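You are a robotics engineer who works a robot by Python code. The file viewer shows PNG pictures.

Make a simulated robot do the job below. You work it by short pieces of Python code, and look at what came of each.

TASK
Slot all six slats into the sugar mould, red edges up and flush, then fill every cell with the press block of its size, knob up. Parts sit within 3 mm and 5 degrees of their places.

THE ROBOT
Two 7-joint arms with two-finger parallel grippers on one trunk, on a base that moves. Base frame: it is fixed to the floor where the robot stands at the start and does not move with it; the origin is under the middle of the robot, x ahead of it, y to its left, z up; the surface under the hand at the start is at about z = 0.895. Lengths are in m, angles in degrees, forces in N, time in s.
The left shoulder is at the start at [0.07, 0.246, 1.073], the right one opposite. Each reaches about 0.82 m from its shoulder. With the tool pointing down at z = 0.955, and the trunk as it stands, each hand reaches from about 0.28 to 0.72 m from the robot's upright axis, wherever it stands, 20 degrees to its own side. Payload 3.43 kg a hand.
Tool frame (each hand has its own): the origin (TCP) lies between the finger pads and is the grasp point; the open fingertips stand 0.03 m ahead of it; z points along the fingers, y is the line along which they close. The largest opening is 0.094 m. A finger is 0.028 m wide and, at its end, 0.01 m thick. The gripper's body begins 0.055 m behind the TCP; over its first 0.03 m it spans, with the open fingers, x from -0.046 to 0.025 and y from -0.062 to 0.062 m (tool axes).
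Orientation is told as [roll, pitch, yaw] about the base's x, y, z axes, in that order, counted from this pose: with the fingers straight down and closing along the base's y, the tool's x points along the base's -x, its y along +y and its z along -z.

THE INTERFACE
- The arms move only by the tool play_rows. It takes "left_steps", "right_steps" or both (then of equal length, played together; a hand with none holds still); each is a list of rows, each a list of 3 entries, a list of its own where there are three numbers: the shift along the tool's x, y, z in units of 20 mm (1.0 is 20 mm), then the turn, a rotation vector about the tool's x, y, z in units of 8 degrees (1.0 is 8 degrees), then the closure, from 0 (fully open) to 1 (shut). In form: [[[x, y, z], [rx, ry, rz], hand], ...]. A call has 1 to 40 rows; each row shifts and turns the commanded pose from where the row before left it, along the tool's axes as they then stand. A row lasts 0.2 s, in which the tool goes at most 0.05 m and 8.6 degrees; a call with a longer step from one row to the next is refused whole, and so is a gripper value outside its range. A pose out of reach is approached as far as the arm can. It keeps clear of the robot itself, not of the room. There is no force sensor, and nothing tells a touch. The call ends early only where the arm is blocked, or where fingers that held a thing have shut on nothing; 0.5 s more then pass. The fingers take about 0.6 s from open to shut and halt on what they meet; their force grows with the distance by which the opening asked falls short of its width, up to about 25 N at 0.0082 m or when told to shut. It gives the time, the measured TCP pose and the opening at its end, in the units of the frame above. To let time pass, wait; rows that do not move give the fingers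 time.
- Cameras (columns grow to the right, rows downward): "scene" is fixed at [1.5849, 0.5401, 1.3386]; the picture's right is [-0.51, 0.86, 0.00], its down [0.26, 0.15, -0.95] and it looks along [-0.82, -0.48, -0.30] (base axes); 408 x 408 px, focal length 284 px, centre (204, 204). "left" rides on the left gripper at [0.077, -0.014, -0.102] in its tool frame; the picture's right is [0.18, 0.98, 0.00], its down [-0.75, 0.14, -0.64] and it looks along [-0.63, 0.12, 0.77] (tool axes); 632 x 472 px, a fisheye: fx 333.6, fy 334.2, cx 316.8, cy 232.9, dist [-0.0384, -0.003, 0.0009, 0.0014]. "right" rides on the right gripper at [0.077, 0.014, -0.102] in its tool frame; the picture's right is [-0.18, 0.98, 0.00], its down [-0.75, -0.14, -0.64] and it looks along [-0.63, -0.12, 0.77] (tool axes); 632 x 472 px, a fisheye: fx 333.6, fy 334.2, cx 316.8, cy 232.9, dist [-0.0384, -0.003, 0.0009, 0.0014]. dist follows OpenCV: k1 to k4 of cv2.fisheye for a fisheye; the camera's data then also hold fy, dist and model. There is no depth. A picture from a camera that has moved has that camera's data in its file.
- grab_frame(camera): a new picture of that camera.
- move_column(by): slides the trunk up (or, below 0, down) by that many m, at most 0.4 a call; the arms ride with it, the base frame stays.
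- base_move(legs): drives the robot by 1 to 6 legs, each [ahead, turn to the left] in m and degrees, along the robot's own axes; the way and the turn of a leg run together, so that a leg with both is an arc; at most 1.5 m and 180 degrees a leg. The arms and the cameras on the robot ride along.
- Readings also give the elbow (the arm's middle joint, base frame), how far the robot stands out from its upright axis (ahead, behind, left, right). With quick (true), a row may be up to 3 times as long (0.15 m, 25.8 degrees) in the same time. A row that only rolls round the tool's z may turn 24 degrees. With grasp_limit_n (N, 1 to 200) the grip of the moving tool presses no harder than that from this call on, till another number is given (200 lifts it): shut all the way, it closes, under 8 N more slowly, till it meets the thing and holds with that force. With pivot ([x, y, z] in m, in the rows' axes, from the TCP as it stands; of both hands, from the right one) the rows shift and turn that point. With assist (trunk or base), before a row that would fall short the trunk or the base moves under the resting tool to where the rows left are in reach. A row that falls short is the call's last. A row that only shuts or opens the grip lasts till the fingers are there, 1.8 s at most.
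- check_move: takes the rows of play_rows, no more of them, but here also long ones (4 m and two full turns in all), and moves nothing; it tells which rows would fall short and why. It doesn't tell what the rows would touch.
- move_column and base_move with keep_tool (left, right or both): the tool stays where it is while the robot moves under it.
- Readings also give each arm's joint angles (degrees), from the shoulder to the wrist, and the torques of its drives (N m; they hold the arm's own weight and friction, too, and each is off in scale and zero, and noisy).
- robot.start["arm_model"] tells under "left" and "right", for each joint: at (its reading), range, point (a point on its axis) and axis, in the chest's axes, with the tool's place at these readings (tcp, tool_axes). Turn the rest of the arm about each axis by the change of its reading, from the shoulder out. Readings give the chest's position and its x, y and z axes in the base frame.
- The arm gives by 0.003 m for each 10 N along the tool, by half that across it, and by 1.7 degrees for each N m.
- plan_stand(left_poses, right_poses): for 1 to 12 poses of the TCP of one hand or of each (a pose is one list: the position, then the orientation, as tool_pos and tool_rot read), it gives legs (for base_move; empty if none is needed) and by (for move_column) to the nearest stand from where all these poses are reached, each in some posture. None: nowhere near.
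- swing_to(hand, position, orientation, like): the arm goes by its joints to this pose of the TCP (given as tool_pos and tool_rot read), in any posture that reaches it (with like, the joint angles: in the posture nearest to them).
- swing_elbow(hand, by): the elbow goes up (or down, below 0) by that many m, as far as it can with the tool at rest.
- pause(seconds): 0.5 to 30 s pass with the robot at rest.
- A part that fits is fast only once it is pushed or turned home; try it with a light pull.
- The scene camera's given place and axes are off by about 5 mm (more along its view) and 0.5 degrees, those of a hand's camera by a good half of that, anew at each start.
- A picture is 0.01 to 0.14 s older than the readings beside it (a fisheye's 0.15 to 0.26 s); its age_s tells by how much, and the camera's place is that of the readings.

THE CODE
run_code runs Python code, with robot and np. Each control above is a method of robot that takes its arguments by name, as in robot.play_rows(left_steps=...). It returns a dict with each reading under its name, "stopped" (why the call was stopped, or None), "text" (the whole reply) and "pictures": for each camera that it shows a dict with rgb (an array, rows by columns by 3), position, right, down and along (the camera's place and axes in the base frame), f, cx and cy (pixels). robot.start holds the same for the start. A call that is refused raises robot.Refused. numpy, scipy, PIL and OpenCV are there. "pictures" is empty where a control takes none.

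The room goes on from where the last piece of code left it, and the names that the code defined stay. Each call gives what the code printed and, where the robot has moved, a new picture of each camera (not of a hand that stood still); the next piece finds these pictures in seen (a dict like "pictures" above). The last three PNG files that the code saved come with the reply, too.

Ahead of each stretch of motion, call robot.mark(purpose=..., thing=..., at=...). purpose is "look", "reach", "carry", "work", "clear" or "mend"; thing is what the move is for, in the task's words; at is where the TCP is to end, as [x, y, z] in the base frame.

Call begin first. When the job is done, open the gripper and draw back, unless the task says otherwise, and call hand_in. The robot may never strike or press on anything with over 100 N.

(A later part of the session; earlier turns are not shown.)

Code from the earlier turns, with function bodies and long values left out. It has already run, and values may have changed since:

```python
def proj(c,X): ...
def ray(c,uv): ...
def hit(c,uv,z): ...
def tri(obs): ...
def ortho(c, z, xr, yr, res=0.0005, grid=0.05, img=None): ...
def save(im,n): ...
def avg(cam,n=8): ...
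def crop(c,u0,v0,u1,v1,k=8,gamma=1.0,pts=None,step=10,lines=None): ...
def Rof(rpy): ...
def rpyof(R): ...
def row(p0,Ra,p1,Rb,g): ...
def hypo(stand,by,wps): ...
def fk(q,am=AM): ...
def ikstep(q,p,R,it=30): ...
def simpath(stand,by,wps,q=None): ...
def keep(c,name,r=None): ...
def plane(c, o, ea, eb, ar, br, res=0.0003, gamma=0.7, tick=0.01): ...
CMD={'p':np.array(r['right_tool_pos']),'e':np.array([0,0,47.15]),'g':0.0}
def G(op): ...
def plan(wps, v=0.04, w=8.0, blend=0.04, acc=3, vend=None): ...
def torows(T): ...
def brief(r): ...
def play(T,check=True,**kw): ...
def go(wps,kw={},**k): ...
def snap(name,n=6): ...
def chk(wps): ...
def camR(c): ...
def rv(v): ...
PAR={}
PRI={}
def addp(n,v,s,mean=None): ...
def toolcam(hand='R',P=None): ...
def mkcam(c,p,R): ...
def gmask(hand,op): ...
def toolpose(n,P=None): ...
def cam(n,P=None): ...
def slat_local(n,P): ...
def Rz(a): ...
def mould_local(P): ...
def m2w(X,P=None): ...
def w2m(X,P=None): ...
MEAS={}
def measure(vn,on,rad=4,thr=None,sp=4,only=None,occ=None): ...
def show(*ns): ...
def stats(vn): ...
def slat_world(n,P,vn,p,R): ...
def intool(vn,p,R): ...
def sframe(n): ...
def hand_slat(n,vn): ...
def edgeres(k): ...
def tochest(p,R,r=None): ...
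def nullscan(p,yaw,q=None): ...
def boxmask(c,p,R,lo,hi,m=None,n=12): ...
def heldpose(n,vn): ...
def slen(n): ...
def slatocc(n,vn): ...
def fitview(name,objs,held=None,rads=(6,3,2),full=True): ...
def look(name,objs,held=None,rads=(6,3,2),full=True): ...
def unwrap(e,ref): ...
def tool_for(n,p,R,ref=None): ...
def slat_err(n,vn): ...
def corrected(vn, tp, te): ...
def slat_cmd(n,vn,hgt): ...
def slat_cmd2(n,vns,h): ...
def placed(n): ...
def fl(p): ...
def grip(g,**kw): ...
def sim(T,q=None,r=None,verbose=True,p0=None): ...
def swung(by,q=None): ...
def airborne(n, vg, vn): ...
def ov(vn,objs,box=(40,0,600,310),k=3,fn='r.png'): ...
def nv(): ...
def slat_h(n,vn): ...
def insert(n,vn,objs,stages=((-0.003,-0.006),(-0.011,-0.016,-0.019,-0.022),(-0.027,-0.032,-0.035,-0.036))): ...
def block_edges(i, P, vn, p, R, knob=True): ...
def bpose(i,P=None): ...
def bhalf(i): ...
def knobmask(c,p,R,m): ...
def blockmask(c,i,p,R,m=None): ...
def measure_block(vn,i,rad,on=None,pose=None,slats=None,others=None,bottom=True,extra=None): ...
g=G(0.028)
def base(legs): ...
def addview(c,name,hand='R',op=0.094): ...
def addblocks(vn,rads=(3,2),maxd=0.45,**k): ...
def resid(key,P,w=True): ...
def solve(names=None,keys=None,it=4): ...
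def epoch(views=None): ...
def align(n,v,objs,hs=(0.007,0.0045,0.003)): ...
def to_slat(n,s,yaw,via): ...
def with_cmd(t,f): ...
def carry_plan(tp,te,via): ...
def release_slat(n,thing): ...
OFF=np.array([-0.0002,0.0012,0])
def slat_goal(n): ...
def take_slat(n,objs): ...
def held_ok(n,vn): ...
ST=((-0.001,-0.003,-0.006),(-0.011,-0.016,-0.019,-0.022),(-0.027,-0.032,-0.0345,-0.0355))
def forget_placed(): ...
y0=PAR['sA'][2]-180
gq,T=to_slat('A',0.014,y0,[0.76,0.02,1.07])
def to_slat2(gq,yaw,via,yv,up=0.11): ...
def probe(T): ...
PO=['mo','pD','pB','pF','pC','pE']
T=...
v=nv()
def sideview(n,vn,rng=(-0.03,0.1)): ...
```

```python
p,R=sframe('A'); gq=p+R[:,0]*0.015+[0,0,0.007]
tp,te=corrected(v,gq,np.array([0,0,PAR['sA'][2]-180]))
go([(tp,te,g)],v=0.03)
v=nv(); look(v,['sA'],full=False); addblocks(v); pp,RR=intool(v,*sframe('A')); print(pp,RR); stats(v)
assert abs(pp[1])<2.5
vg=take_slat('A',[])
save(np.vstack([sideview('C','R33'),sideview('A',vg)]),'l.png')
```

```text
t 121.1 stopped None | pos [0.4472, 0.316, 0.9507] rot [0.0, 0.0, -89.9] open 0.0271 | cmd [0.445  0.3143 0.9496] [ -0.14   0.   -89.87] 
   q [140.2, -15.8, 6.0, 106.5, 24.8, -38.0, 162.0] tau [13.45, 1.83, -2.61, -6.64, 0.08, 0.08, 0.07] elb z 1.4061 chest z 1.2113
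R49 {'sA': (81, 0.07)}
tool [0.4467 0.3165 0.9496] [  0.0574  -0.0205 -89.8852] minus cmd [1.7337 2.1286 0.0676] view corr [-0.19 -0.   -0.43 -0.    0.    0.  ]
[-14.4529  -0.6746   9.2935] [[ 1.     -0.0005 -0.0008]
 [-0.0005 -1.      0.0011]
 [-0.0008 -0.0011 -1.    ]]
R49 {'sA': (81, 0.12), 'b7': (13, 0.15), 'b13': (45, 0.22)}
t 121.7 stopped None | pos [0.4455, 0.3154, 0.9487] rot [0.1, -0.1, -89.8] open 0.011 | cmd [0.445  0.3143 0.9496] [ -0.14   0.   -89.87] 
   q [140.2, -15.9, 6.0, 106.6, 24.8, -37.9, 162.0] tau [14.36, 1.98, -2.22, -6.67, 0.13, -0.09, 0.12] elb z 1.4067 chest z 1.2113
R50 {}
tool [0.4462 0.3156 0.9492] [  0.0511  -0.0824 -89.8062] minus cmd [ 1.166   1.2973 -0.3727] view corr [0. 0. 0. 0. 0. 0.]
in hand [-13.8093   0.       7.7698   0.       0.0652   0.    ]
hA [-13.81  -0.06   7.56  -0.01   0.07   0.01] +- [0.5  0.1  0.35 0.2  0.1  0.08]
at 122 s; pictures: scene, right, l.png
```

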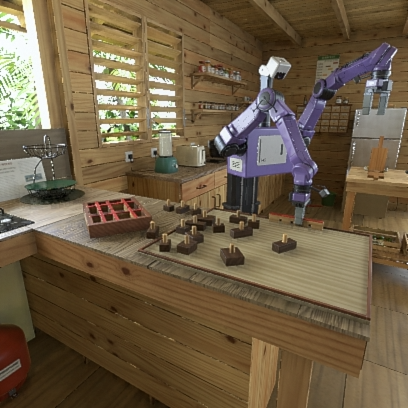

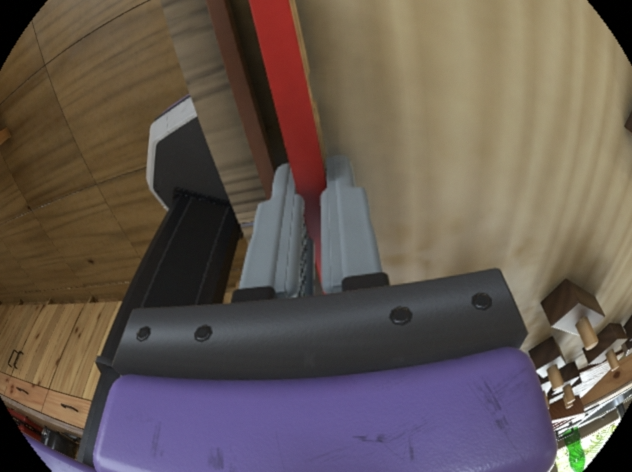

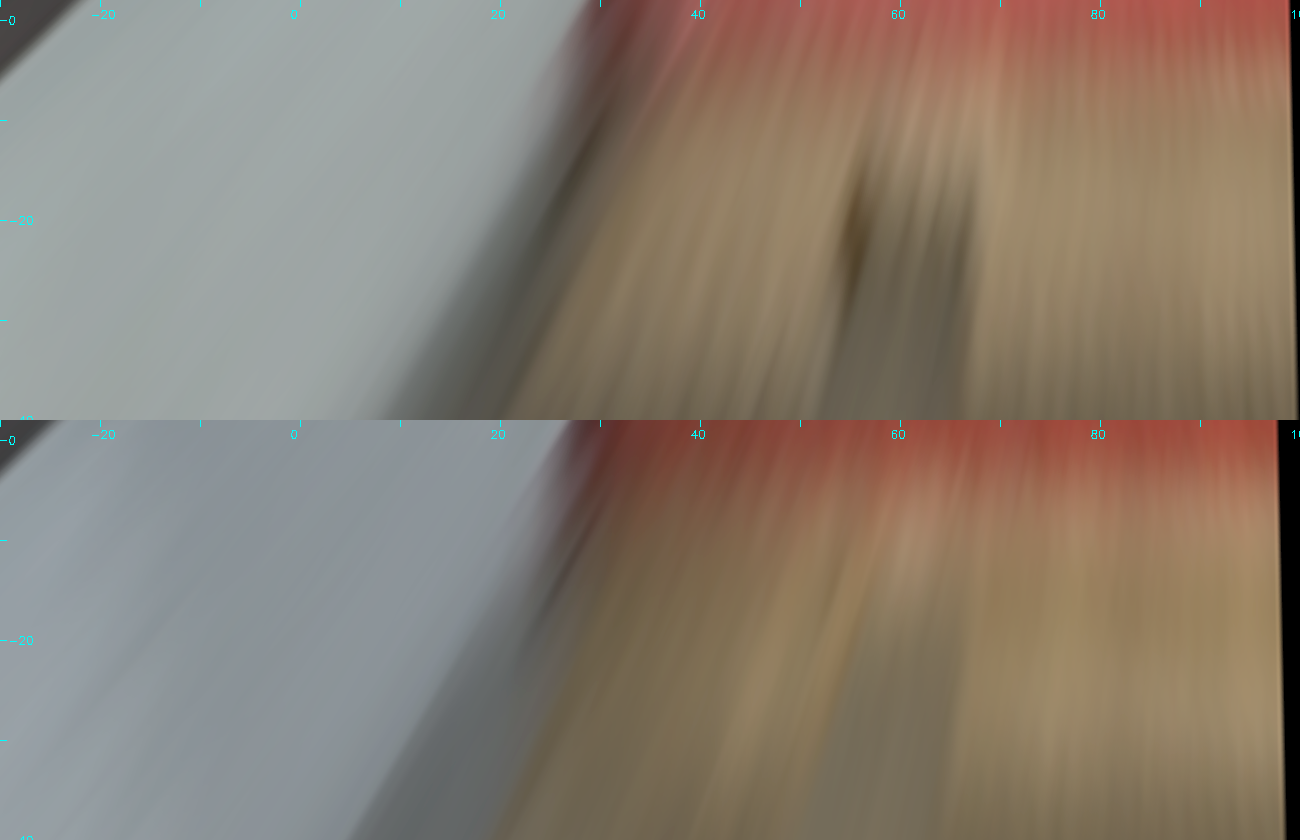

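```python
PAR['hA'][0]=PRI['hA'][0][0]=-14.45
gp,gR=slat_goal('A'); tp,te=tool_for('A',gp+[0,0,0.0345+0.007],gR,-33)
robot.mark(purpose='carry',thing='third short slat',at=fl(tp-[0,0,0.0415]))
T=carry_plan(tp-OFF,te,[0.76,0.03,1.07]); sim(T); play(T)
v=nv(); look(v,PO,'A'); airborne('A',vg,v); slat_err('A',v); show('mR',*PO[1:]); ov(v,['hA']+PO)
save(np.vstack([sideview('A',vg),sideview('A',v)]),'l.png')
```

```text
sim rows 26 q [ 170.   54. -100.   75.   40.  -65.    2.] elbow end 1.357 min 1.357 err 0.0001 dq 12 margins [  0.   7.  46.  26. 124.  94.   5.]
t 127.3 stopped None | pos [0.7577, -0.4006, 0.9979] rot [0.0, -0.1, -33.1] open 0.011 | cmd [ 0.7579 -0.401   0.9978] [ -0.01  -0.07 -33.08] 
   q [149.9, 55.4, -97.2, 75.0, 62.1, -70.8, -6.4] tau [0.38, -16.11, -6.01, -7.54, 0.03, 0.07, 0.15] elb z 1.3335 chest z 1.2118
R51 {'hA': (48, 0.2), 'mo': (336, 0.36), 'pD': (100, 0.18), 'pB': (102, 0.13), 'pF': (222, 0.27), 'pC': (65, 0.17), 'pE': (61, 0.15)}
tool [ 0.7568 -0.4002  0.9984] [  0.0947  -0.0965 -33.0264] minus cmd [-1.1119  0.8163  0.5436] view corr [-0.94  0.26  0.32  0.11 -0.02  0.16]
('R50', 'hA') {0: -0.07, 2: -0.08}
('R51', 'hA') {0: -0.18, 2: -0.2}
hA [-14.45  -0.01   7.53  -0.01   0.08  -0.02] +- [0.5  0.11 0.36 0.2  0.1  0.09]
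  bottom at x=-0.109: along/across/height mm [-108.11    0.58    7.74]
  bottom at x=+0.000: along/across/height mm [1.   0.97 7.7 ]
  bottom at x=+0.109: along/across/height mm [110.11   1.36   7.66]
  rot err [-0.1   0.02  0.2 ]
mR [ 2.6   0.95 -0.48  0.18  0.37 -0.23] +- [0.15 0.08 0.24 0.02 0.02 0.03]
pD [ 0.27  0.07 -0.02  0.42] +- [0.08 0.1  0.04 0.09]
pB [-0.01 -0.27 -0.2   0.22] +- [0.09 0.1  0.05 0.1 ]
pF [0.73 0.19 0.   0.32] +- [0.08 0.07 0.03 0.07]
pC [0.13 0.05 0.04 0.07] +- [0.13 0.15 0.08 0.15]
pE [ 0.27 -0.43 -0.07  0.21] +- [0.09 0.09 0.05 0.12]
at 127 s; pictures: scene, right, r.png, l.png
```

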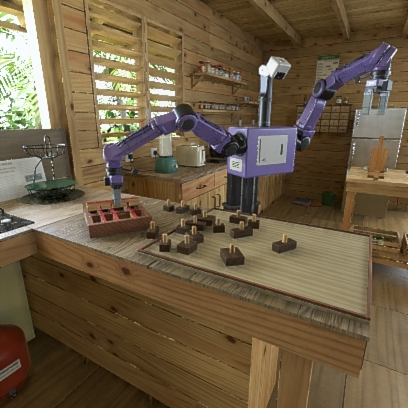

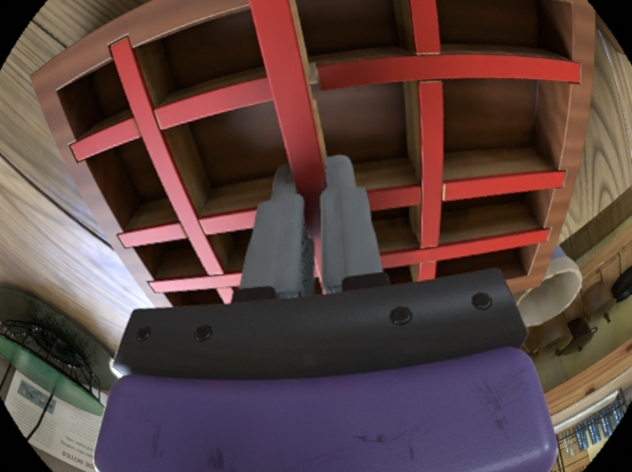

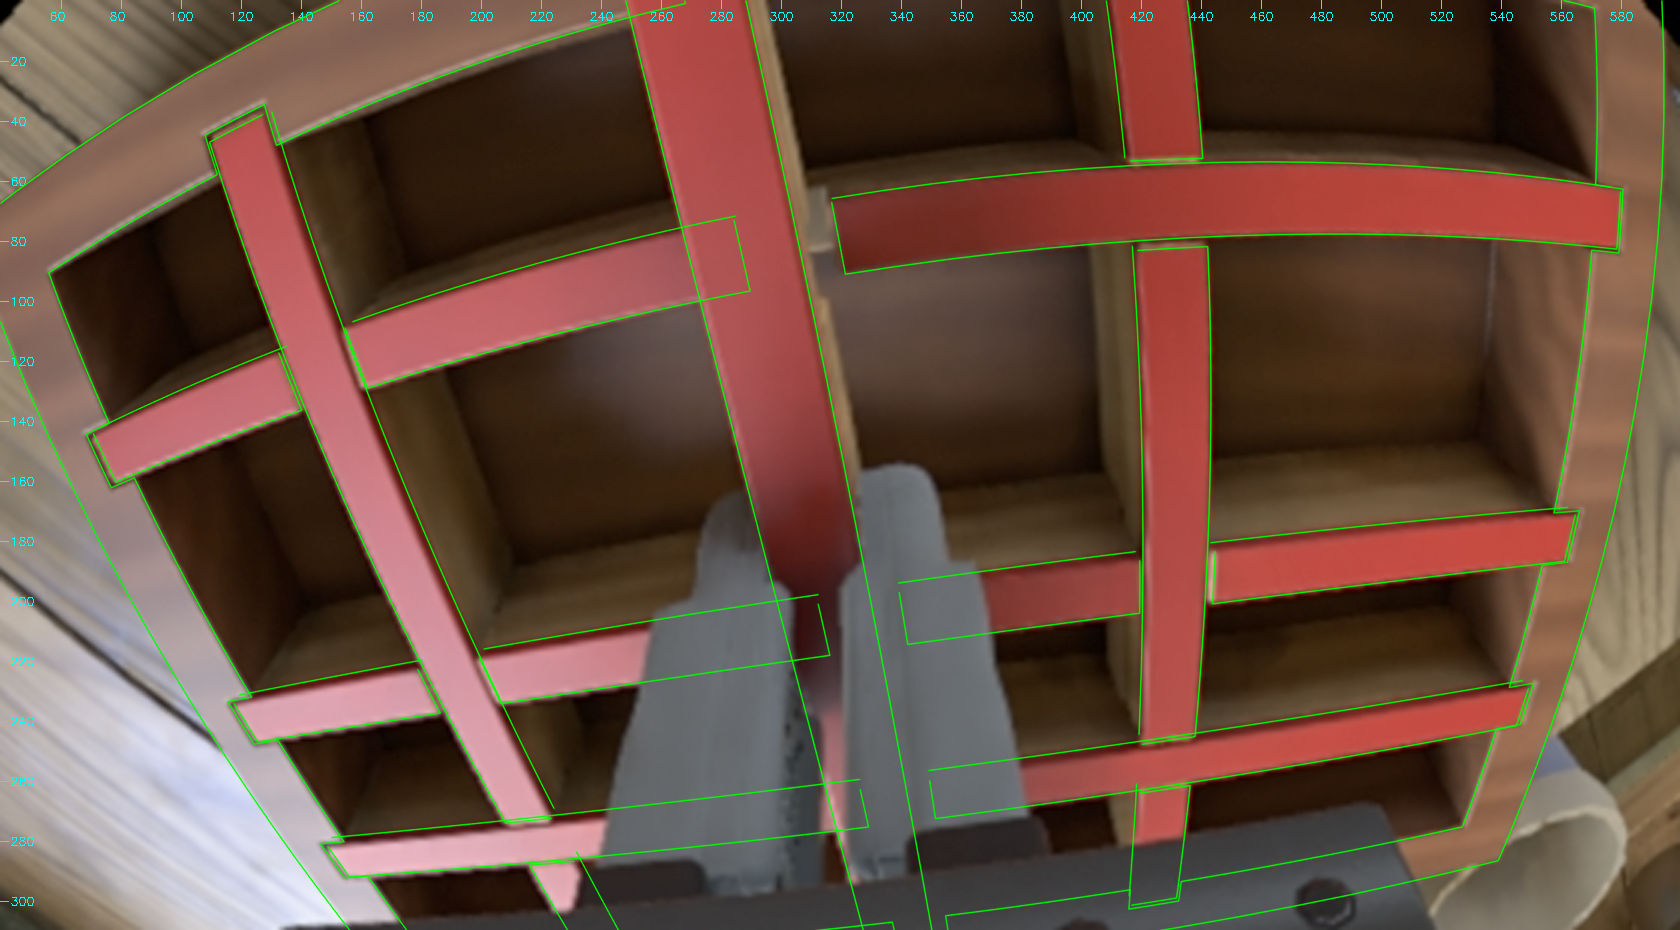

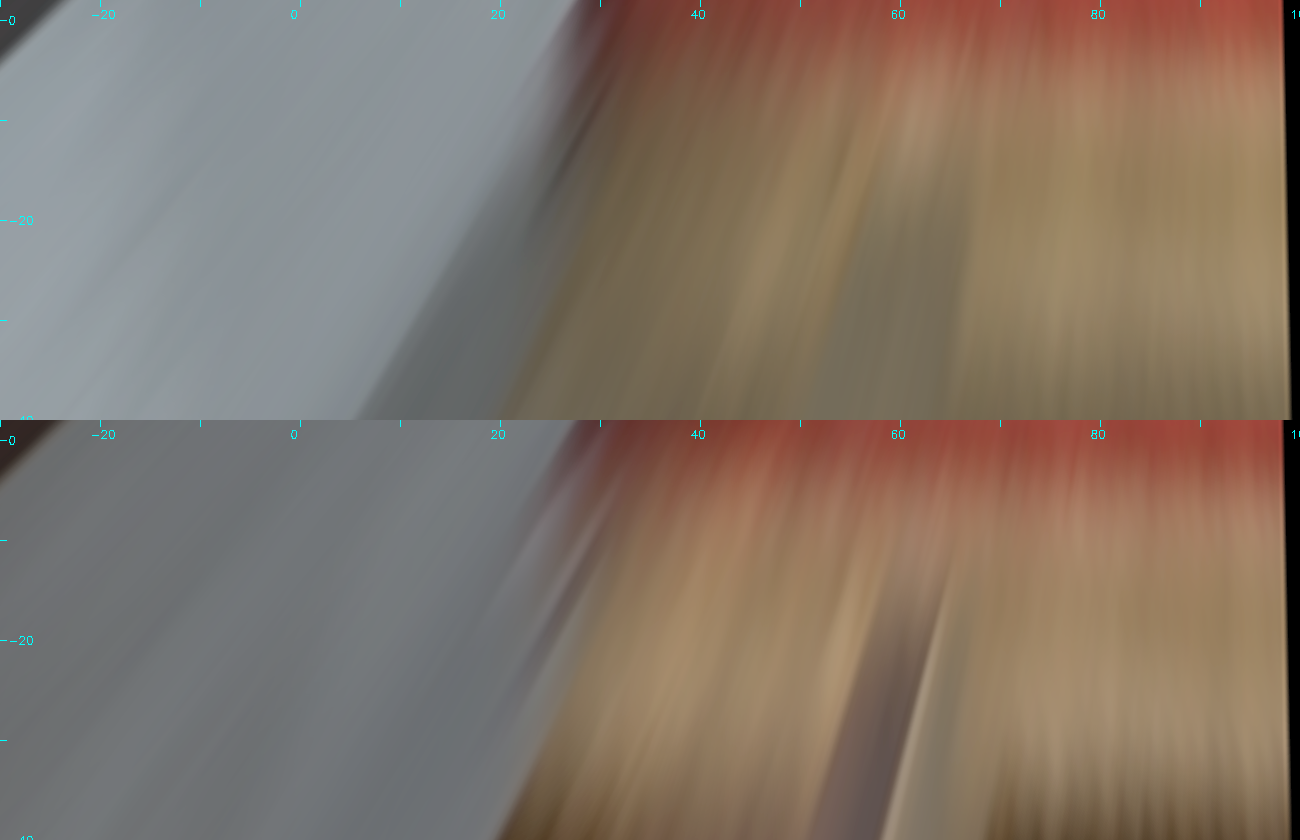

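```python
v=align('A',v,PO,hs=(0.0055,0.004,0.0028))
e=slat_h('A',v)
if np.abs(e[:,:2]).max()<0.7:
    ok=insert('A',v,PO,stages=ST); print(ok)
```

```text
t 128.0 stopped None | pos [0.7582, -0.3997, 0.995] rot [0.0, -0.2, -33.1] open 0.011 | cmd [ 0.7594 -0.4007  0.9929] [ -0.11  -0.05 -33.29] 
   q [149.7, 55.9, -96.7, 74.6, 61.9, -70.4, -6.3] tau [0.18, -15.97, -5.68, -7.39, 0.04, 0.06, 0.09] elb z 1.3333 chest z 1.2118
R52 {'hA': (47, 0.19), 'mo': (336, 0.32), 'pD': (106, 0.25), 'pB': (103, 0.16), 'pF': (227, 0.29), 'pC': (65, 0.12), 'pE': (61, 0.21)}
tool [ 0.7586 -0.3996  0.9941] [  0.0587  -0.1177 -33.0441] minus cmd [-0.7963  1.1006  1.1541] view corr [-0.43  0.27 -0.14  0.08  0.05  0.08]
  bottom at x=-0.109: along/across/height mm [-109.25   -0.85    3.62]
  bottom at x=+0.000: along/across/height mm [-0.14 -0.5   3.58]
  bottom at x=+0.109: along/across/height mm [108.97  -0.16   3.54]
  rot err [-0.08  0.02  0.18]
at 128 s; pictures: scene, right
```

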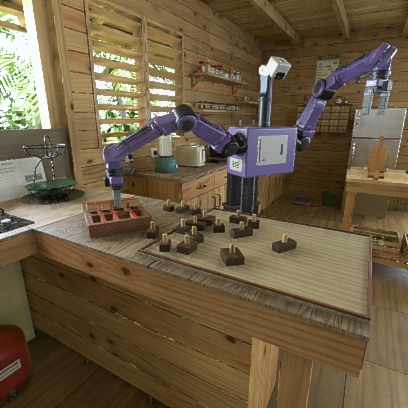

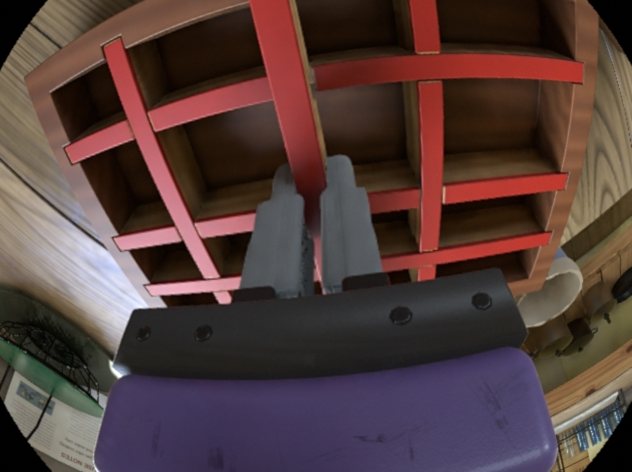

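```python
ok=insert('A',v,PO,stages=((0.0025,0.001,-0.0005,-0.0025,-0.005),)+ST[1:]); print(ok)
```

```text
t 129.4 stopped None | pos [0.7587, -0.3994, 0.9878] rot [-0.1, -0.8, -33.3] open 0.011 | cmd [ 0.759  -0.4009  0.9844] [ -0.19  -0.03 -33.47] 
   q [149.4, 56.4, -96.0, 74.9, 61.7, -68.6, -6.9] tau [1.03, -13.88, -5.36, -6.31, -0.01, -0.04, 0.09] elb z 1.3299 chest z 1.2115
R53 {'hA': (47, 0.16), 'mo': (334, 0.33), 'pD': (97, 0.28), 'pB': (104, 0.17), 'pF': (221, 0.29), 'pC': (55, 0.18), 'pE': (61, 0.21)}
tool [ 0.7581 -0.3998  0.9881] [ -0.0643  -0.7739 -33.4305] minus cmd [-0.8958  1.1145  3.7377] view corr [-1.06 -0.32  0.43  0.07  0.   -0.1 ]
R53 [[-0.4, 0.57, -0.95], [-0.41, -0.31, -3.55]]
('R53', 'hA') {0: -0.14, 2: 0.13}
NOT AS EXPECTED
False
at 129 s; pictures: scene, right
```

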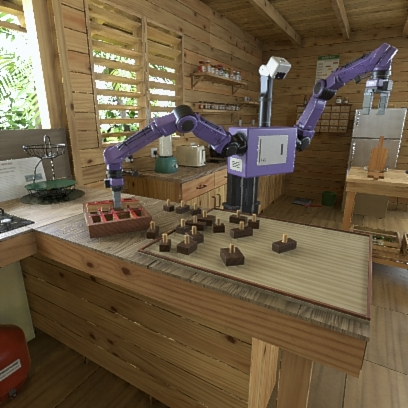

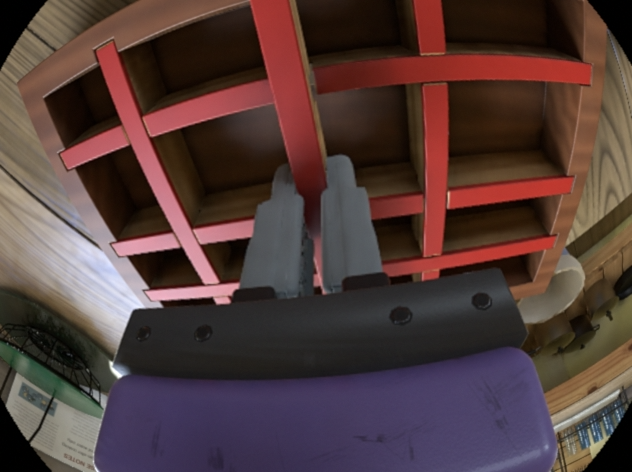

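```python
robot.mark(purpose='mend',thing='third short slat',at=fl(CMD['p']))
gp,gR=slat_goal('A'); c0=np.r_[CMD['p'],CMD['e'],1]
def dlt(al,ac,z,yaw=0): return np.r_[gR@np.array([al,ac,z])/1000,0,0,yaw,0]
play(np.array([c0+dlt(0.5,0,2.5,0.05),c0+dlt(1.0,-0.1,3.5,0.12),c0+dlt(1.0,-0.1,2.5,0.12),c0+dlt(0.9,-0.1,0.5,0.12),c0+dlt(0.9,-0.1,-1.0,0.12)]))
v=nv(); look(v,PO,'A',rads=(4,2,2),full=False); slat_err('A',v)
```

```text
t 130.8 stopped None | pos [0.7581, -0.3994, 0.9857] rot [-0.3, -0.8, -33.5] open 0.011 | cmd [ 0.7583 -0.4003  0.9834] [ -0.19  -0.03 -33.35] 
   q [149.3, 56.4, -95.8, 75.2, 61.6, -68.2, -7.0] tau [0.52, -14.41, -5.26, -7.08, 0.1, -0.07, 0.16] elb z 1.3299 chest z 1.2115
R54 {'hA': (48, 0.43), 'mo': (340, 0.34), 'pD': (105, 0.28), 'pB': (106, 0.15), 'pF': (228, 0.33), 'pC': (57, 0.15), 'pE': (47, 0.21)}
tool [ 0.7569 -0.3994  0.9856] [ -0.106   -0.7992 -33.4683] minus cmd [-1.3991  0.9008  2.2469] view corr [-1.5  -0.28  0.02  0.09 -0.12  0.07]
  bottom at x=-0.109: along/across/height mm [-108.33    1.06   -3.49]
  bottom at x=+0.000: along/across/height mm [ 0.77  0.52 -4.86]
  bottom at x=+0.109: along/across/height mm [109.86  -0.03  -6.22]
  rot err [ 0.09  0.72 -0.28]
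at 131 s; pictures: scene
```

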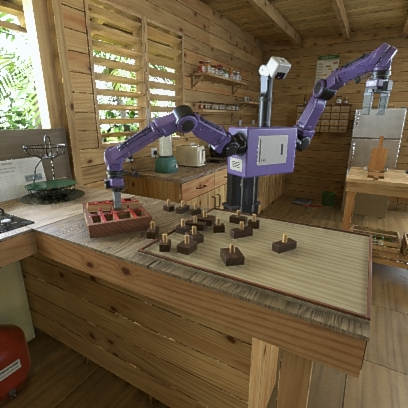

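```python
for x in ('R52','R53','R54'):
    e=resid((x,'hA'),PAR,False); M=MEAS[x,'hA']
    print(x,[np.round(np.polyfit(M[M[:,0]==i,3]/100,e[M[:,0]==i],1),2) for i in (0,2)])
save(np.vstack([sideview('A',x) for x in ('R52','R53','R54')]),'l.png')
S1=avg('scene'); save(crop(S1,75,180,165,245,16,0.7),'s.png')
save(np.hstack([crop(cam(x),235,0,375,300,4,0.7,step=20) for x in ('R52','R53','R54')]),'r.png')
```

```text
R52 [array([-0.14,  0.17]), array([ 0.11, -0.58])]
R53 [array([-0.07,  0.04]), array([-0.4 ,  0.33])]
R54 [array([ 0.21, -0.48]), array([-0.41,  1.14])]
at 131 s; pictures: l.png, s.png, r.png
```

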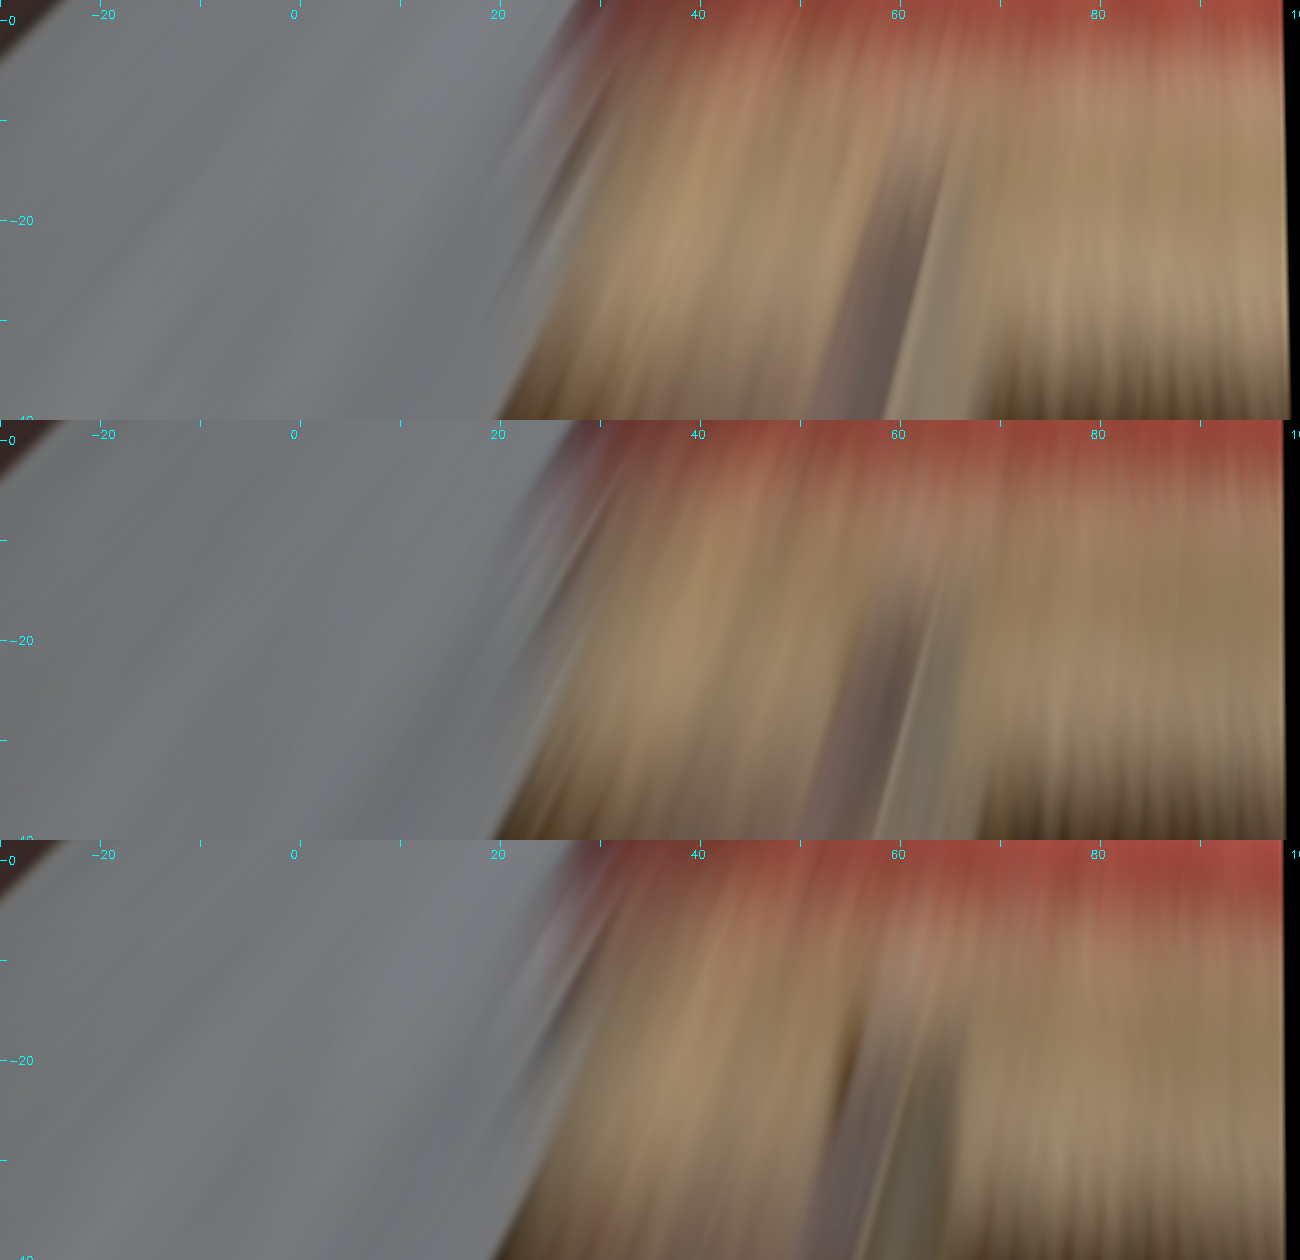

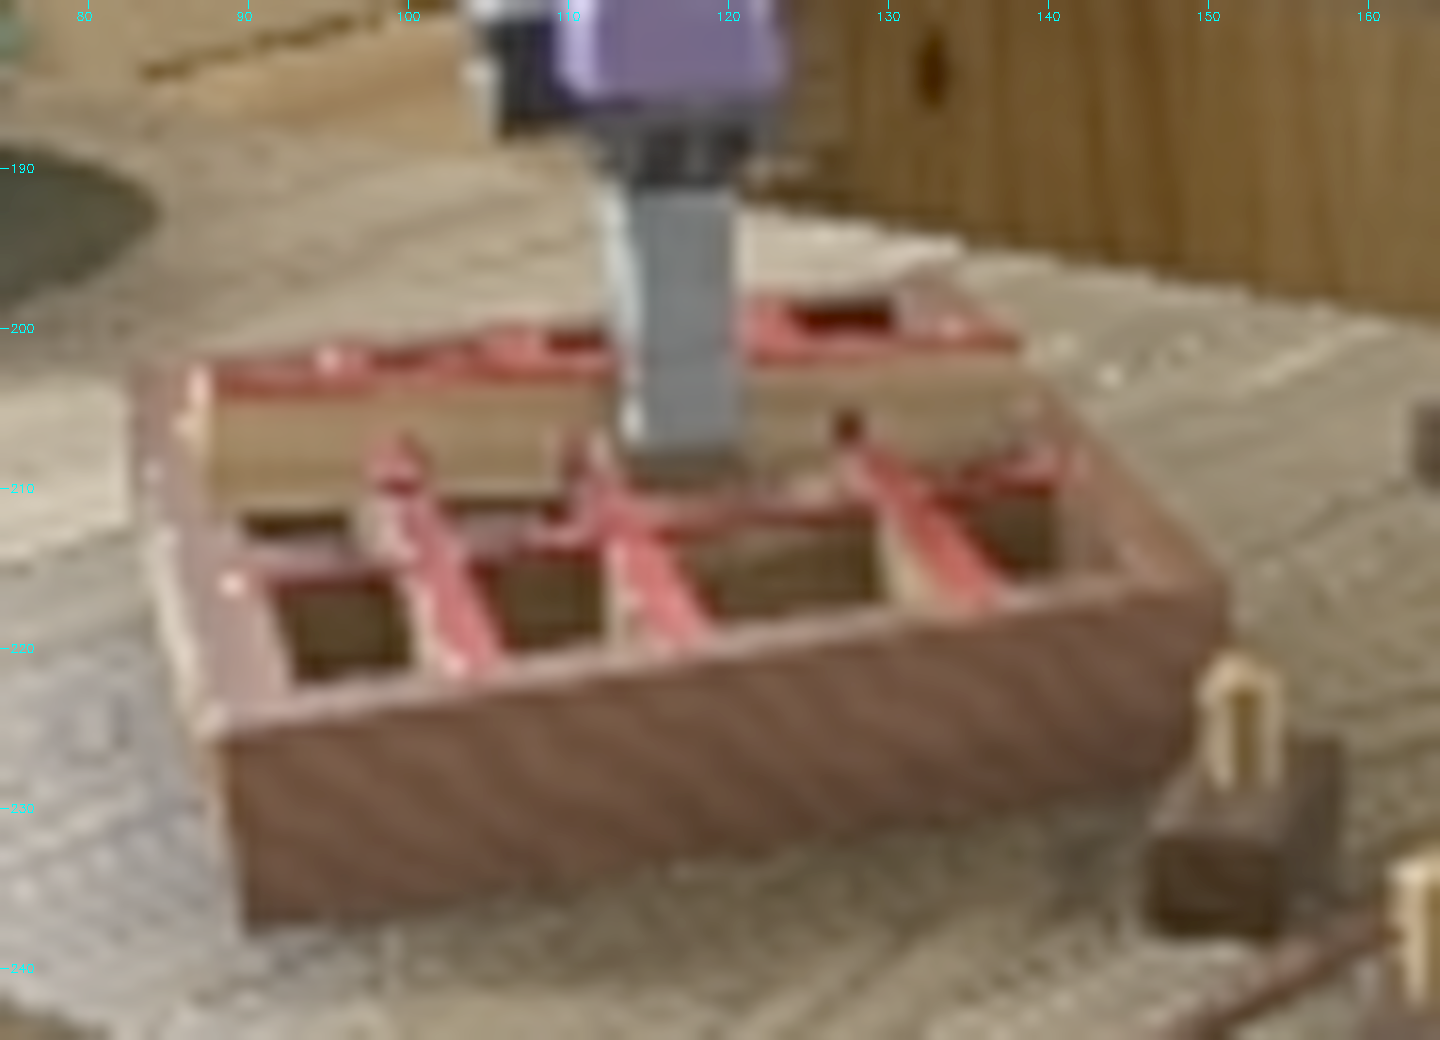

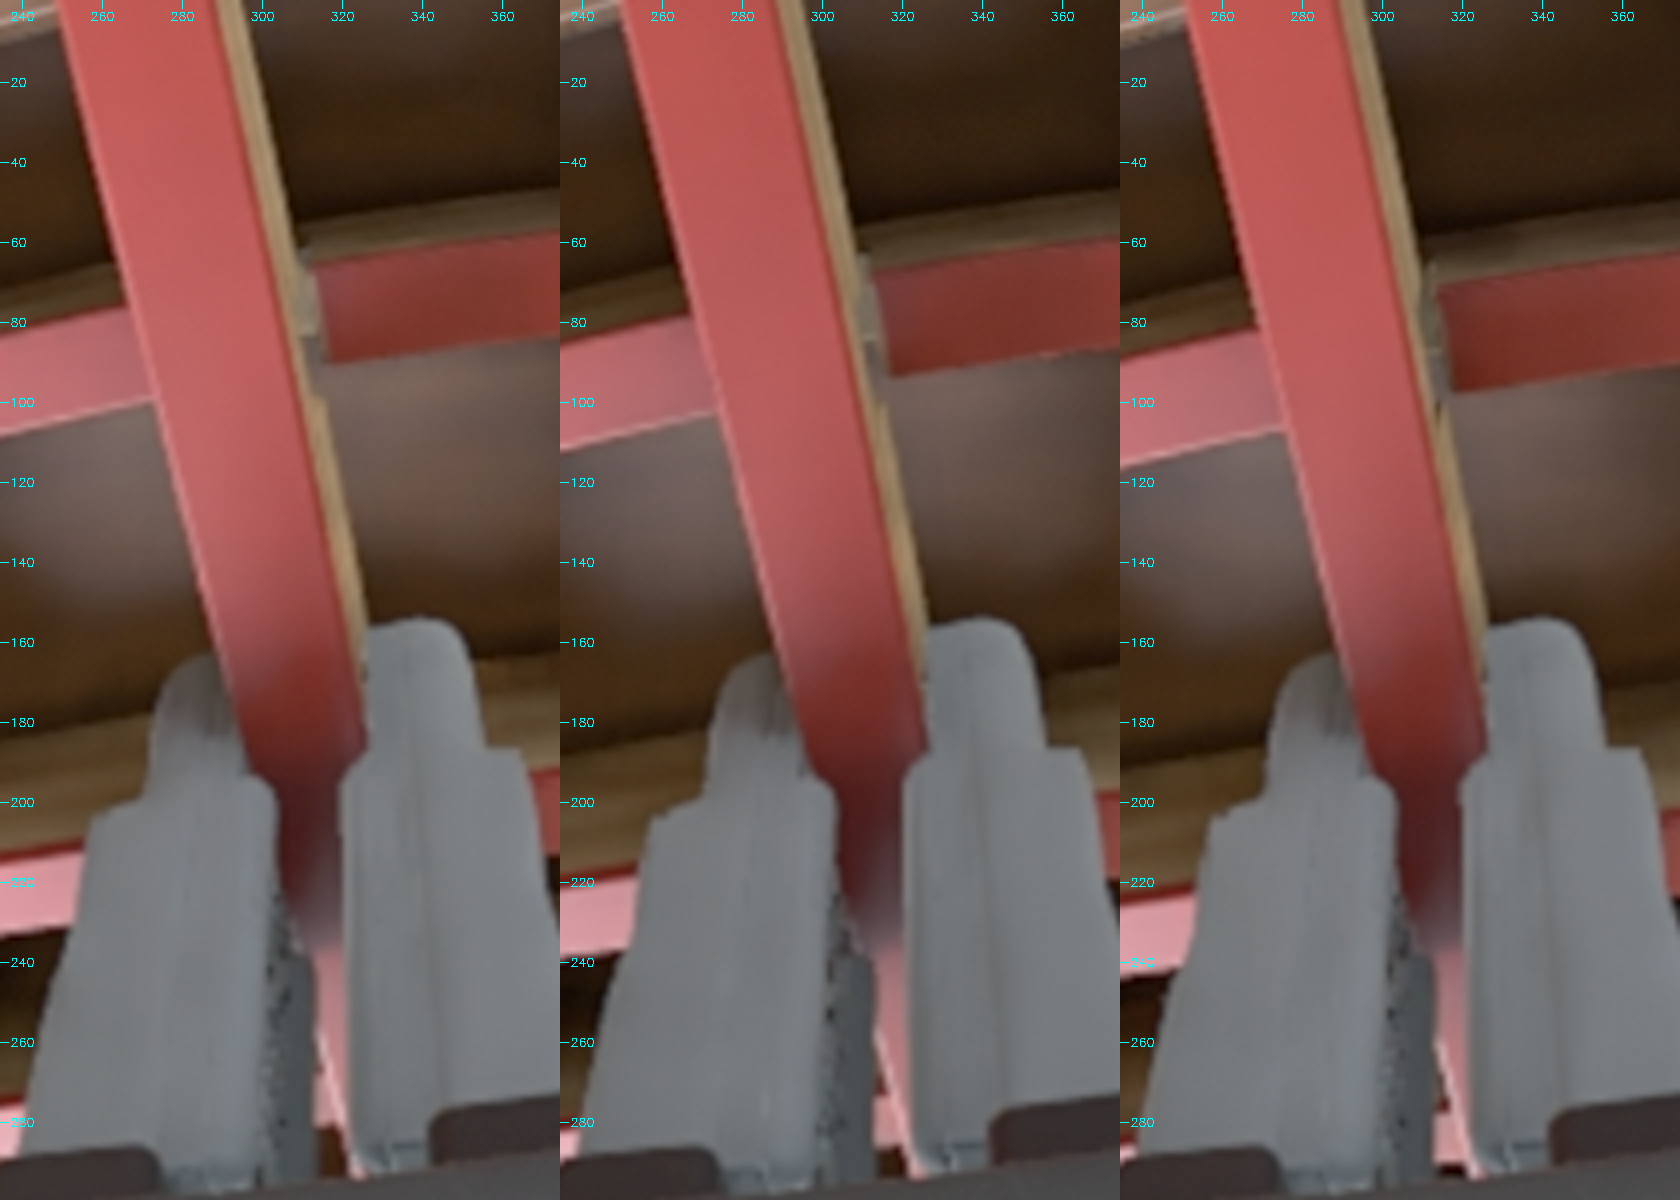

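```python
for k in [k for k in MEAS if k[1]=='hA' and k[0]!='R54']: MEAS.pop(k)
h0=PAR['hA'].copy(); addp('hA',[-14.3,h0[1],h0[2]-0.5,h0[3],h0[4]-2.0,h0[5]],[.3,.05,.4,.1,.5,.04])
measure('R54','hA',3); solve(['hA'],[('R54','hA')]); show('hA'); edgeres(('R54','hA')); slat_err('A','R54')
def slat_cmd3(n,vns,hfar,hnear,al=0,ac=0,yaw=0):
    gp,gR=slat_goal(n); L=slen(n)*1000; R=gR@rv([0,np.degrees((hfar-hnear)/L),yaw])
    p=gp+gR@np.array([al,ac,(hfar+hnear)/2])/1000+R@[0,0,0.0345]
    return np.mean([np.r_[np.r_[corrected(x,*tool_for(n,p,R))],1.0] for x in vns],0)
c0=np.r_[CMD['p'],CMD['e'],1]; c1=slat_cmd3('A',['R51','R52'],1.8,-2.5,0.3,0.1,0.15); print(c0,c1)
play(np.array([c0+(c1-c0)*np.array([.5,.5,.9,.4,.4,.5,0]),c1,c1]))
v=nv(); look(v,PO,'A',rads=(4,2,2),full=False); slat_err('A',v); edgeres((v,'hA')); show('hA')
save(np.vstack([sideview('A',x) for x in ('R54',v)]),'l.png')
```

```text
hA [-14.3    0.01   6.9   -0.02  -1.69   0.02] +- [0.3  0.04 0.36 0.1  0.36 0.04]
('R54', 'hA') {0: -0.01, 2: -0.05}
  bottom at x=-0.109: along/across/height mm [-109.13    1.05    0.49]
  bottom at x=+0.000: along/across/height mm [-0.13  0.53 -4.24]
  bottom at x=+0.109: along/across/height mm [108.88   0.    -8.97]
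  rot err [ 0.09  2.48 -0.28]
[  0.7583  -0.4003   0.9834  -0.1881  -0.0329 -33.3471   1.    ] [  0.7585  -0.4005   0.989   -0.147    0.6035 -33.1933   1.    ]
t 131.7 stopped None | pos [0.7567, -0.4003, 0.9911] rot [-0.2, 0.3, -33.0] open 0.0109 | cmd [ 0.7585 -0.4005  0.989 ] [ -0.15   0.6  -33.19] 
   q [149.7, 56.4, -96.3, 74.3, 61.3, -70.6, -5.9] tau [0.93, -16.05, -6.32, -7.53, 0.13, -0.03, 0.09] elb z 1.3326 chest z 1.2129
R55 {'hA': (49, 0.09), 'mo': (339, 0.33), 'pD': (103, 0.24), 'pB': (101, 0.12), 'pF': (231, 0.29), 'pC': (63, 0.16), 'pE': (48, 0.19)}
tool [ 0.7575 -0.399   0.9893] [ -0.1405   0.4468 -32.9966] minus cmd [-0.9359  1.4649  0.2962] view corr [ 0.1  -0.26 -0.62  0.1   0.02  0.05]
  bottom at x=-0.109: along/across/height mm [-108.63   -0.62    1.56]
  bottom at x=+0.000: along/across/height mm [ 0.45 -0.25 -0.87]
  bottom at x=+0.109: along/across/height mm [109.53   0.12  -3.3 ]
  rot err [0.12 1.28 0.19]
('R55', 'hA') {0: -0.08, 2: 0.06}
hA [-14.3    0.01   6.89  -0.02  -1.72   0.02] +- [0.3  0.04 0.35 0.1  0.33 0.03]
at 132 s; pictures: scene, right, l.png
```

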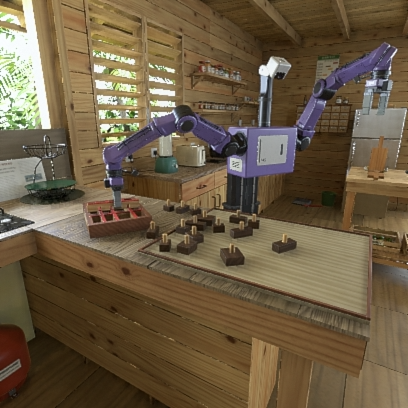

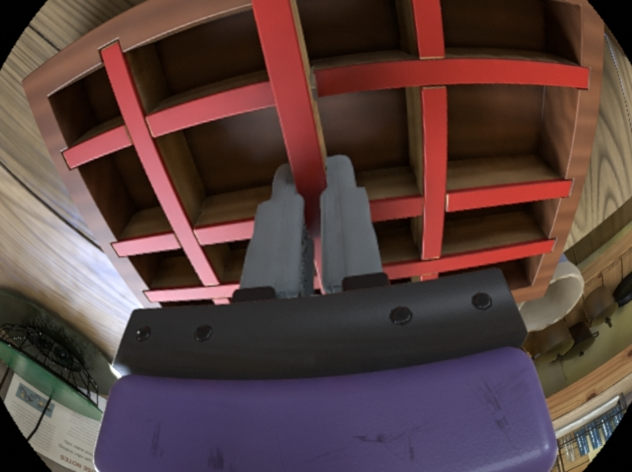

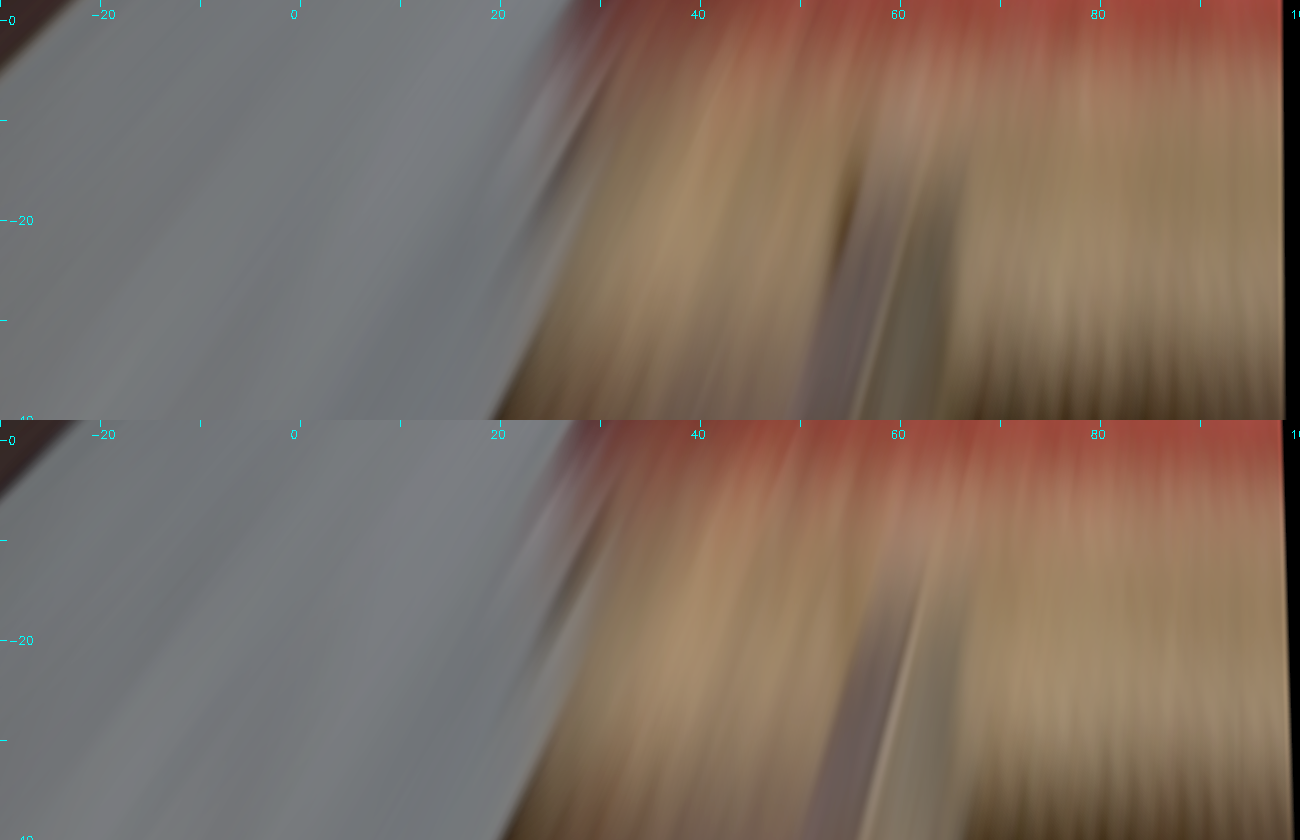

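```python
play(np.array([slat_cmd3('A',['R55'],hf,hn,0.6,0.2,0.03) for hf,hn in ((1.2,-3.3),(0.2,-3.4),(-1.0,-3.6),(-2.8,-4.0))]))
v=nv(); look(v,PO,'A',rads=(4,2,2),full=False); slat_err('A',v); edgeres((v,'hA')); show('hA')
```

```text
t 132.8 stopped None | pos [0.7587, -0.3998, 0.9892] rot [-0.2, 1.0, -33.5] open 0.0109 | cmd [ 0.7587 -0.4012  0.9867] [ -0.02   1.56 -33.35] 
   q [149.7, 57.2, -96.2, 73.2, 61.2, -71.3, -4.8] tau [0.11, -15.72, -5.39, -6.61, 0.01, 0.16, 0.12] elb z 1.3283 chest z 1.2129
R56 {'hA': (48, 0.08), 'mo': (338, 0.31), 'pD': (104, 0.24), 'pB': (104, 0.13), 'pF': (230, 0.33), 'pC': (63, 0.14), 'pE': (48, 0.27)}
tool [ 0.7574 -0.3997  0.988 ] [ -0.0252   0.9152 -33.4212] minus cmd [-1.2455  1.5183  1.2963] view corr [-0.87 -0.27  0.17  0.12 -0.19  0.09]
  bottom at x=-0.109: along/across/height mm [-108.58    0.84   -0.72]
  bottom at x=+0.000: along/across/height mm [ 0.52  0.4  -2.29]
  bottom at x=+0.109: along/across/height mm [109.62  -0.05  -3.85]
  rot err [ 0.01  0.82 -0.23]
('R56', 'hA') {0: -0.03, 2: 0.07}
hA [-14.3    0.02   6.9   -0.02  -1.74   0.02] +- [0.3  0.04 0.34 0.1  0.31 0.03]
at 133 s; pictures: scene
```

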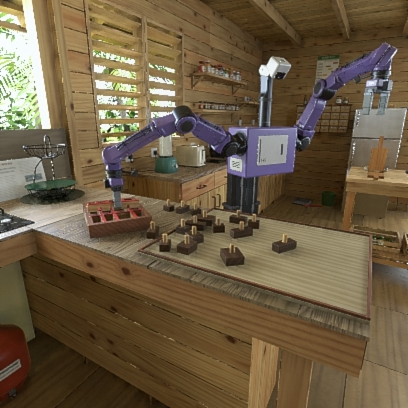

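```python
play(np.array([slat_cmd3('A',['R55','R56'],hf,hn,0.5,0.0,0.0) for hf,hn in ((-2.8,-4.5),(-4.0,-5.2),(-5.2,-6.0))]))
v=nv(); look(v,PO,'A',rads=(4,2,2),full=False); slat_err('A',v); edgeres((v,'hA')); show('hA')
```

```text
t 133.8 stopped None | pos [0.7575, -0.4013, 0.987] rot [-0.3, 1.2, -33.6] open 0.011 | cmd [ 0.7591 -0.4012  0.9841] [ -0.02   1.93 -33.25] 
   q [149.6, 57.5, -96.0, 72.9, 61.1, -71.5, -4.4] tau [1.22, -14.83, -5.57, -7.37, 0.1, 0.05, 0.15] elb z 1.3256 chest z 1.2116
R57 {'hA': (48, 0.23), 'mo': (336, 0.3), 'pD': (107, 0.24), 'pB': (104, 0.16), 'pF': (228, 0.29), 'pC': (60, 0.16), 'pE': (45, 0.23)}
tool [ 0.7574 -0.3992  0.9866] [ -0.2102   1.0738 -33.4917] minus cmd [-1.7184  1.9833  2.5324] view corr [ 0.02  1.67 -0.09  0.02 -0.16  0.08]
  bottom at x=-0.109: along/across/height mm [-108.19    0.72   -2.33]
  bottom at x=+0.000: along/across/height mm [ 0.91  0.14 -3.78]
  bottom at x=+0.109: along/across/height mm [110.    -0.43  -5.23]
  rot err [ 0.19  0.76 -0.31]
('R57', 'hA') {0: -0.2, 2: 0.39}
hA [-14.3    0.02   6.93  -0.02  -1.83   0.03] +- [0.3  0.04 0.33 0.1  0.3  0.03]
at 134 s; pictures: scene
```

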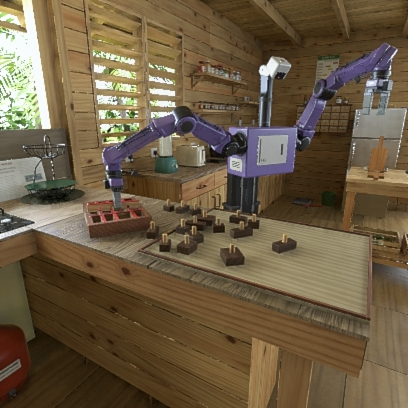

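```python
c0=np.r_[CMD['p'],CMD['e'],1]
play(np.array([c0+dlt(0.3,0,1.8),c0+dlt(0.9,-0.1,2.2),c0+dlt(1.2,-0.1,1.8),c0+dlt(1.2,-0.1,0.8)]))
v=nv(); look(v,PO,'A',rads=(4,2,2),full=False)
def refit_hand(n,v):
    for k in [k for k in MEAS if k[1]=='h'+n and k[0]!=v]: MEAS.pop(k)
    PRI['h'+n][0][4]=PAR['h'+n][4]; PRI['h'+n][1][4]=3; solve(['h'+n],[(v,'h'+n)]); show('h'+n); edgeres((v,'h'+n)); slat_err(n,v)
refit_hand('A',v)
```

```text
t 134.7 stopped None | pos [0.7583, -0.3986, 0.986] rot [-0.3, 2.0, -33.5] open 0.0109 | cmd [ 0.7581 -0.4004  0.9849] [ -0.02   1.93 -33.25] 
   q [149.7, 57.8, -96.0, 72.2, 60.9, -72.6, -3.6] tau [-0.13, -16.79, -5.55, -7.49, 0.09, 0.07, 0.03] elb z 1.3253 chest z 1.2113
R58 {'hA': (49, 0.2), 'mo': (341, 0.3), 'pD': (107, 0.24), 'pB': (104, 0.17), 'pF': (229, 0.28), 'pC': (69, 0.18), 'pE': (46, 0.23)}
tool [ 0.7575 -0.3993  0.9853] [ -0.201    2.1186 -33.4355] minus cmd [-0.5911  1.152   0.4407] view corr [-0.38 -0.37 -0.48  0.11  0.    0.09]
hA [-14.3    0.01   6.94  -0.02  -2.59   0.03] +- [0.3  0.05 0.39 0.1  0.51 0.04]
('R58', 'hA') {0: -0.0, 2: -0.03}
  bottom at x=-0.109: along/across/height mm [-108.09    0.57   -4.44]
  bottom at x=+0.000: along/across/height mm [ 1.02  0.11 -5.34]
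  bottom at x=+0.109: along/across/height mm [110.12  -0.35  -6.23]
  rot err [ 0.19  0.47 -0.24]
at 135 s; pictures: scene
```

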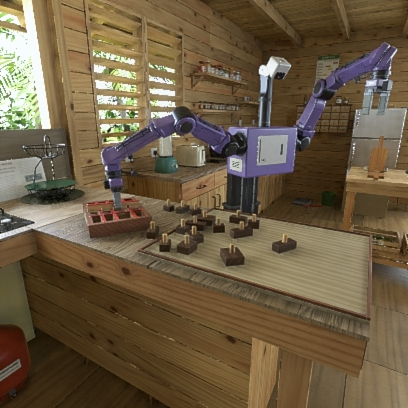

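```python
robot.mark(purpose='carry',thing='third short slat',at=fl(CMD['p']-[0,0,0.03]))
PAR['hA'][4]=PRI['hA'][0][4]=-2.7; PRI['hA'][1][4]=0.2
PAR['hA'][0]=PRI['hA'][0][0]=-14.3-0.9
slat_err('A',v)
ok=insert('A',v,PO,stages=((-0.008,-0.012,-0.015,-0.018,-0.021),(-0.026,-0.031,-0.034,-0.035))); print(ok)
```

```text
bottom at x=-0.109: along/across/height mm [-109.05    0.58   -4.26]
  bottom at x=+0.000: along/across/height mm [ 0.05  0.11 -5.37]
  bottom at x=+0.109: along/across/height mm [109.15  -0.35  -6.48]
  rot err [ 0.19  0.58 -0.24]
t 136.1 stopped None | pos [0.7573, -0.3995, 0.9714] rot [0.0, 2.4, -33.0] open 0.0109 | cmd [ 0.7585 -0.4008  0.9694] [  0.16   2.51 -33.  ] 
   q [149.5, 59.8, -94.8, 71.2, 60.4, -71.3, -4.3] tau [-0.08, -16.26, -5.39, -7.66, 0.09, 0.05, 0.16] elb z 1.3149 chest z 1.2114
R59 {'hA': (49, 0.08), 'mo': (334, 0.37), 'pD': (98, 0.32), 'pB': (105, 0.13), 'pF': (243, 0.34), 'pC': (55, 0.25), 'pE': (26, 0.23)}
tool [ 0.7575 -0.3995  0.9708] [  0.0302   2.4055 -32.9544] minus cmd [-0.9513  1.3088  1.3544] view corr [ 0.1   0.38  0.36  0.06 -0.03  0.08]
R59 [[0.17, -0.46, -19.38], [0.17, 0.41, -20.5]]
t 137.3 stopped None | pos [0.7578, -0.398, 0.959] rot [-0.1, 3.0, -33.1] open 0.011 | cmd [ 0.7587 -0.4008  0.9549] [  0.14   2.66 -33.12] 
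   q [149.1, 61.6, -93.6, 69.8, 59.7, -70.9, -3.8] tau [1.15, -14.1, -4.41, -5.97, 0.15, -0.01, 0.06] elb z 1.3062 chest z 1.2114
R60 {'hA': (53, 0.17), 'mo': (311, 0.36), 'pD': (85, 0.39), 'pB': (106, 0.13), 'pF': (270, 0.37), 'pC': (66, 0.27), 'pE': (26, 0.38)}
tool [ 0.7578 -0.3995  0.9579] [ -0.0048   2.9331 -32.9673] minus cmd [-0.8434  1.302   3.0246] view corr [-0.49 -0.38  0.02  0.01 -0.13  0.12]
R60 [[0.26, -0.5, -33.4], [0.26, 0.35, -32.58]]
True
at 137 s; pictures: scene, right
```

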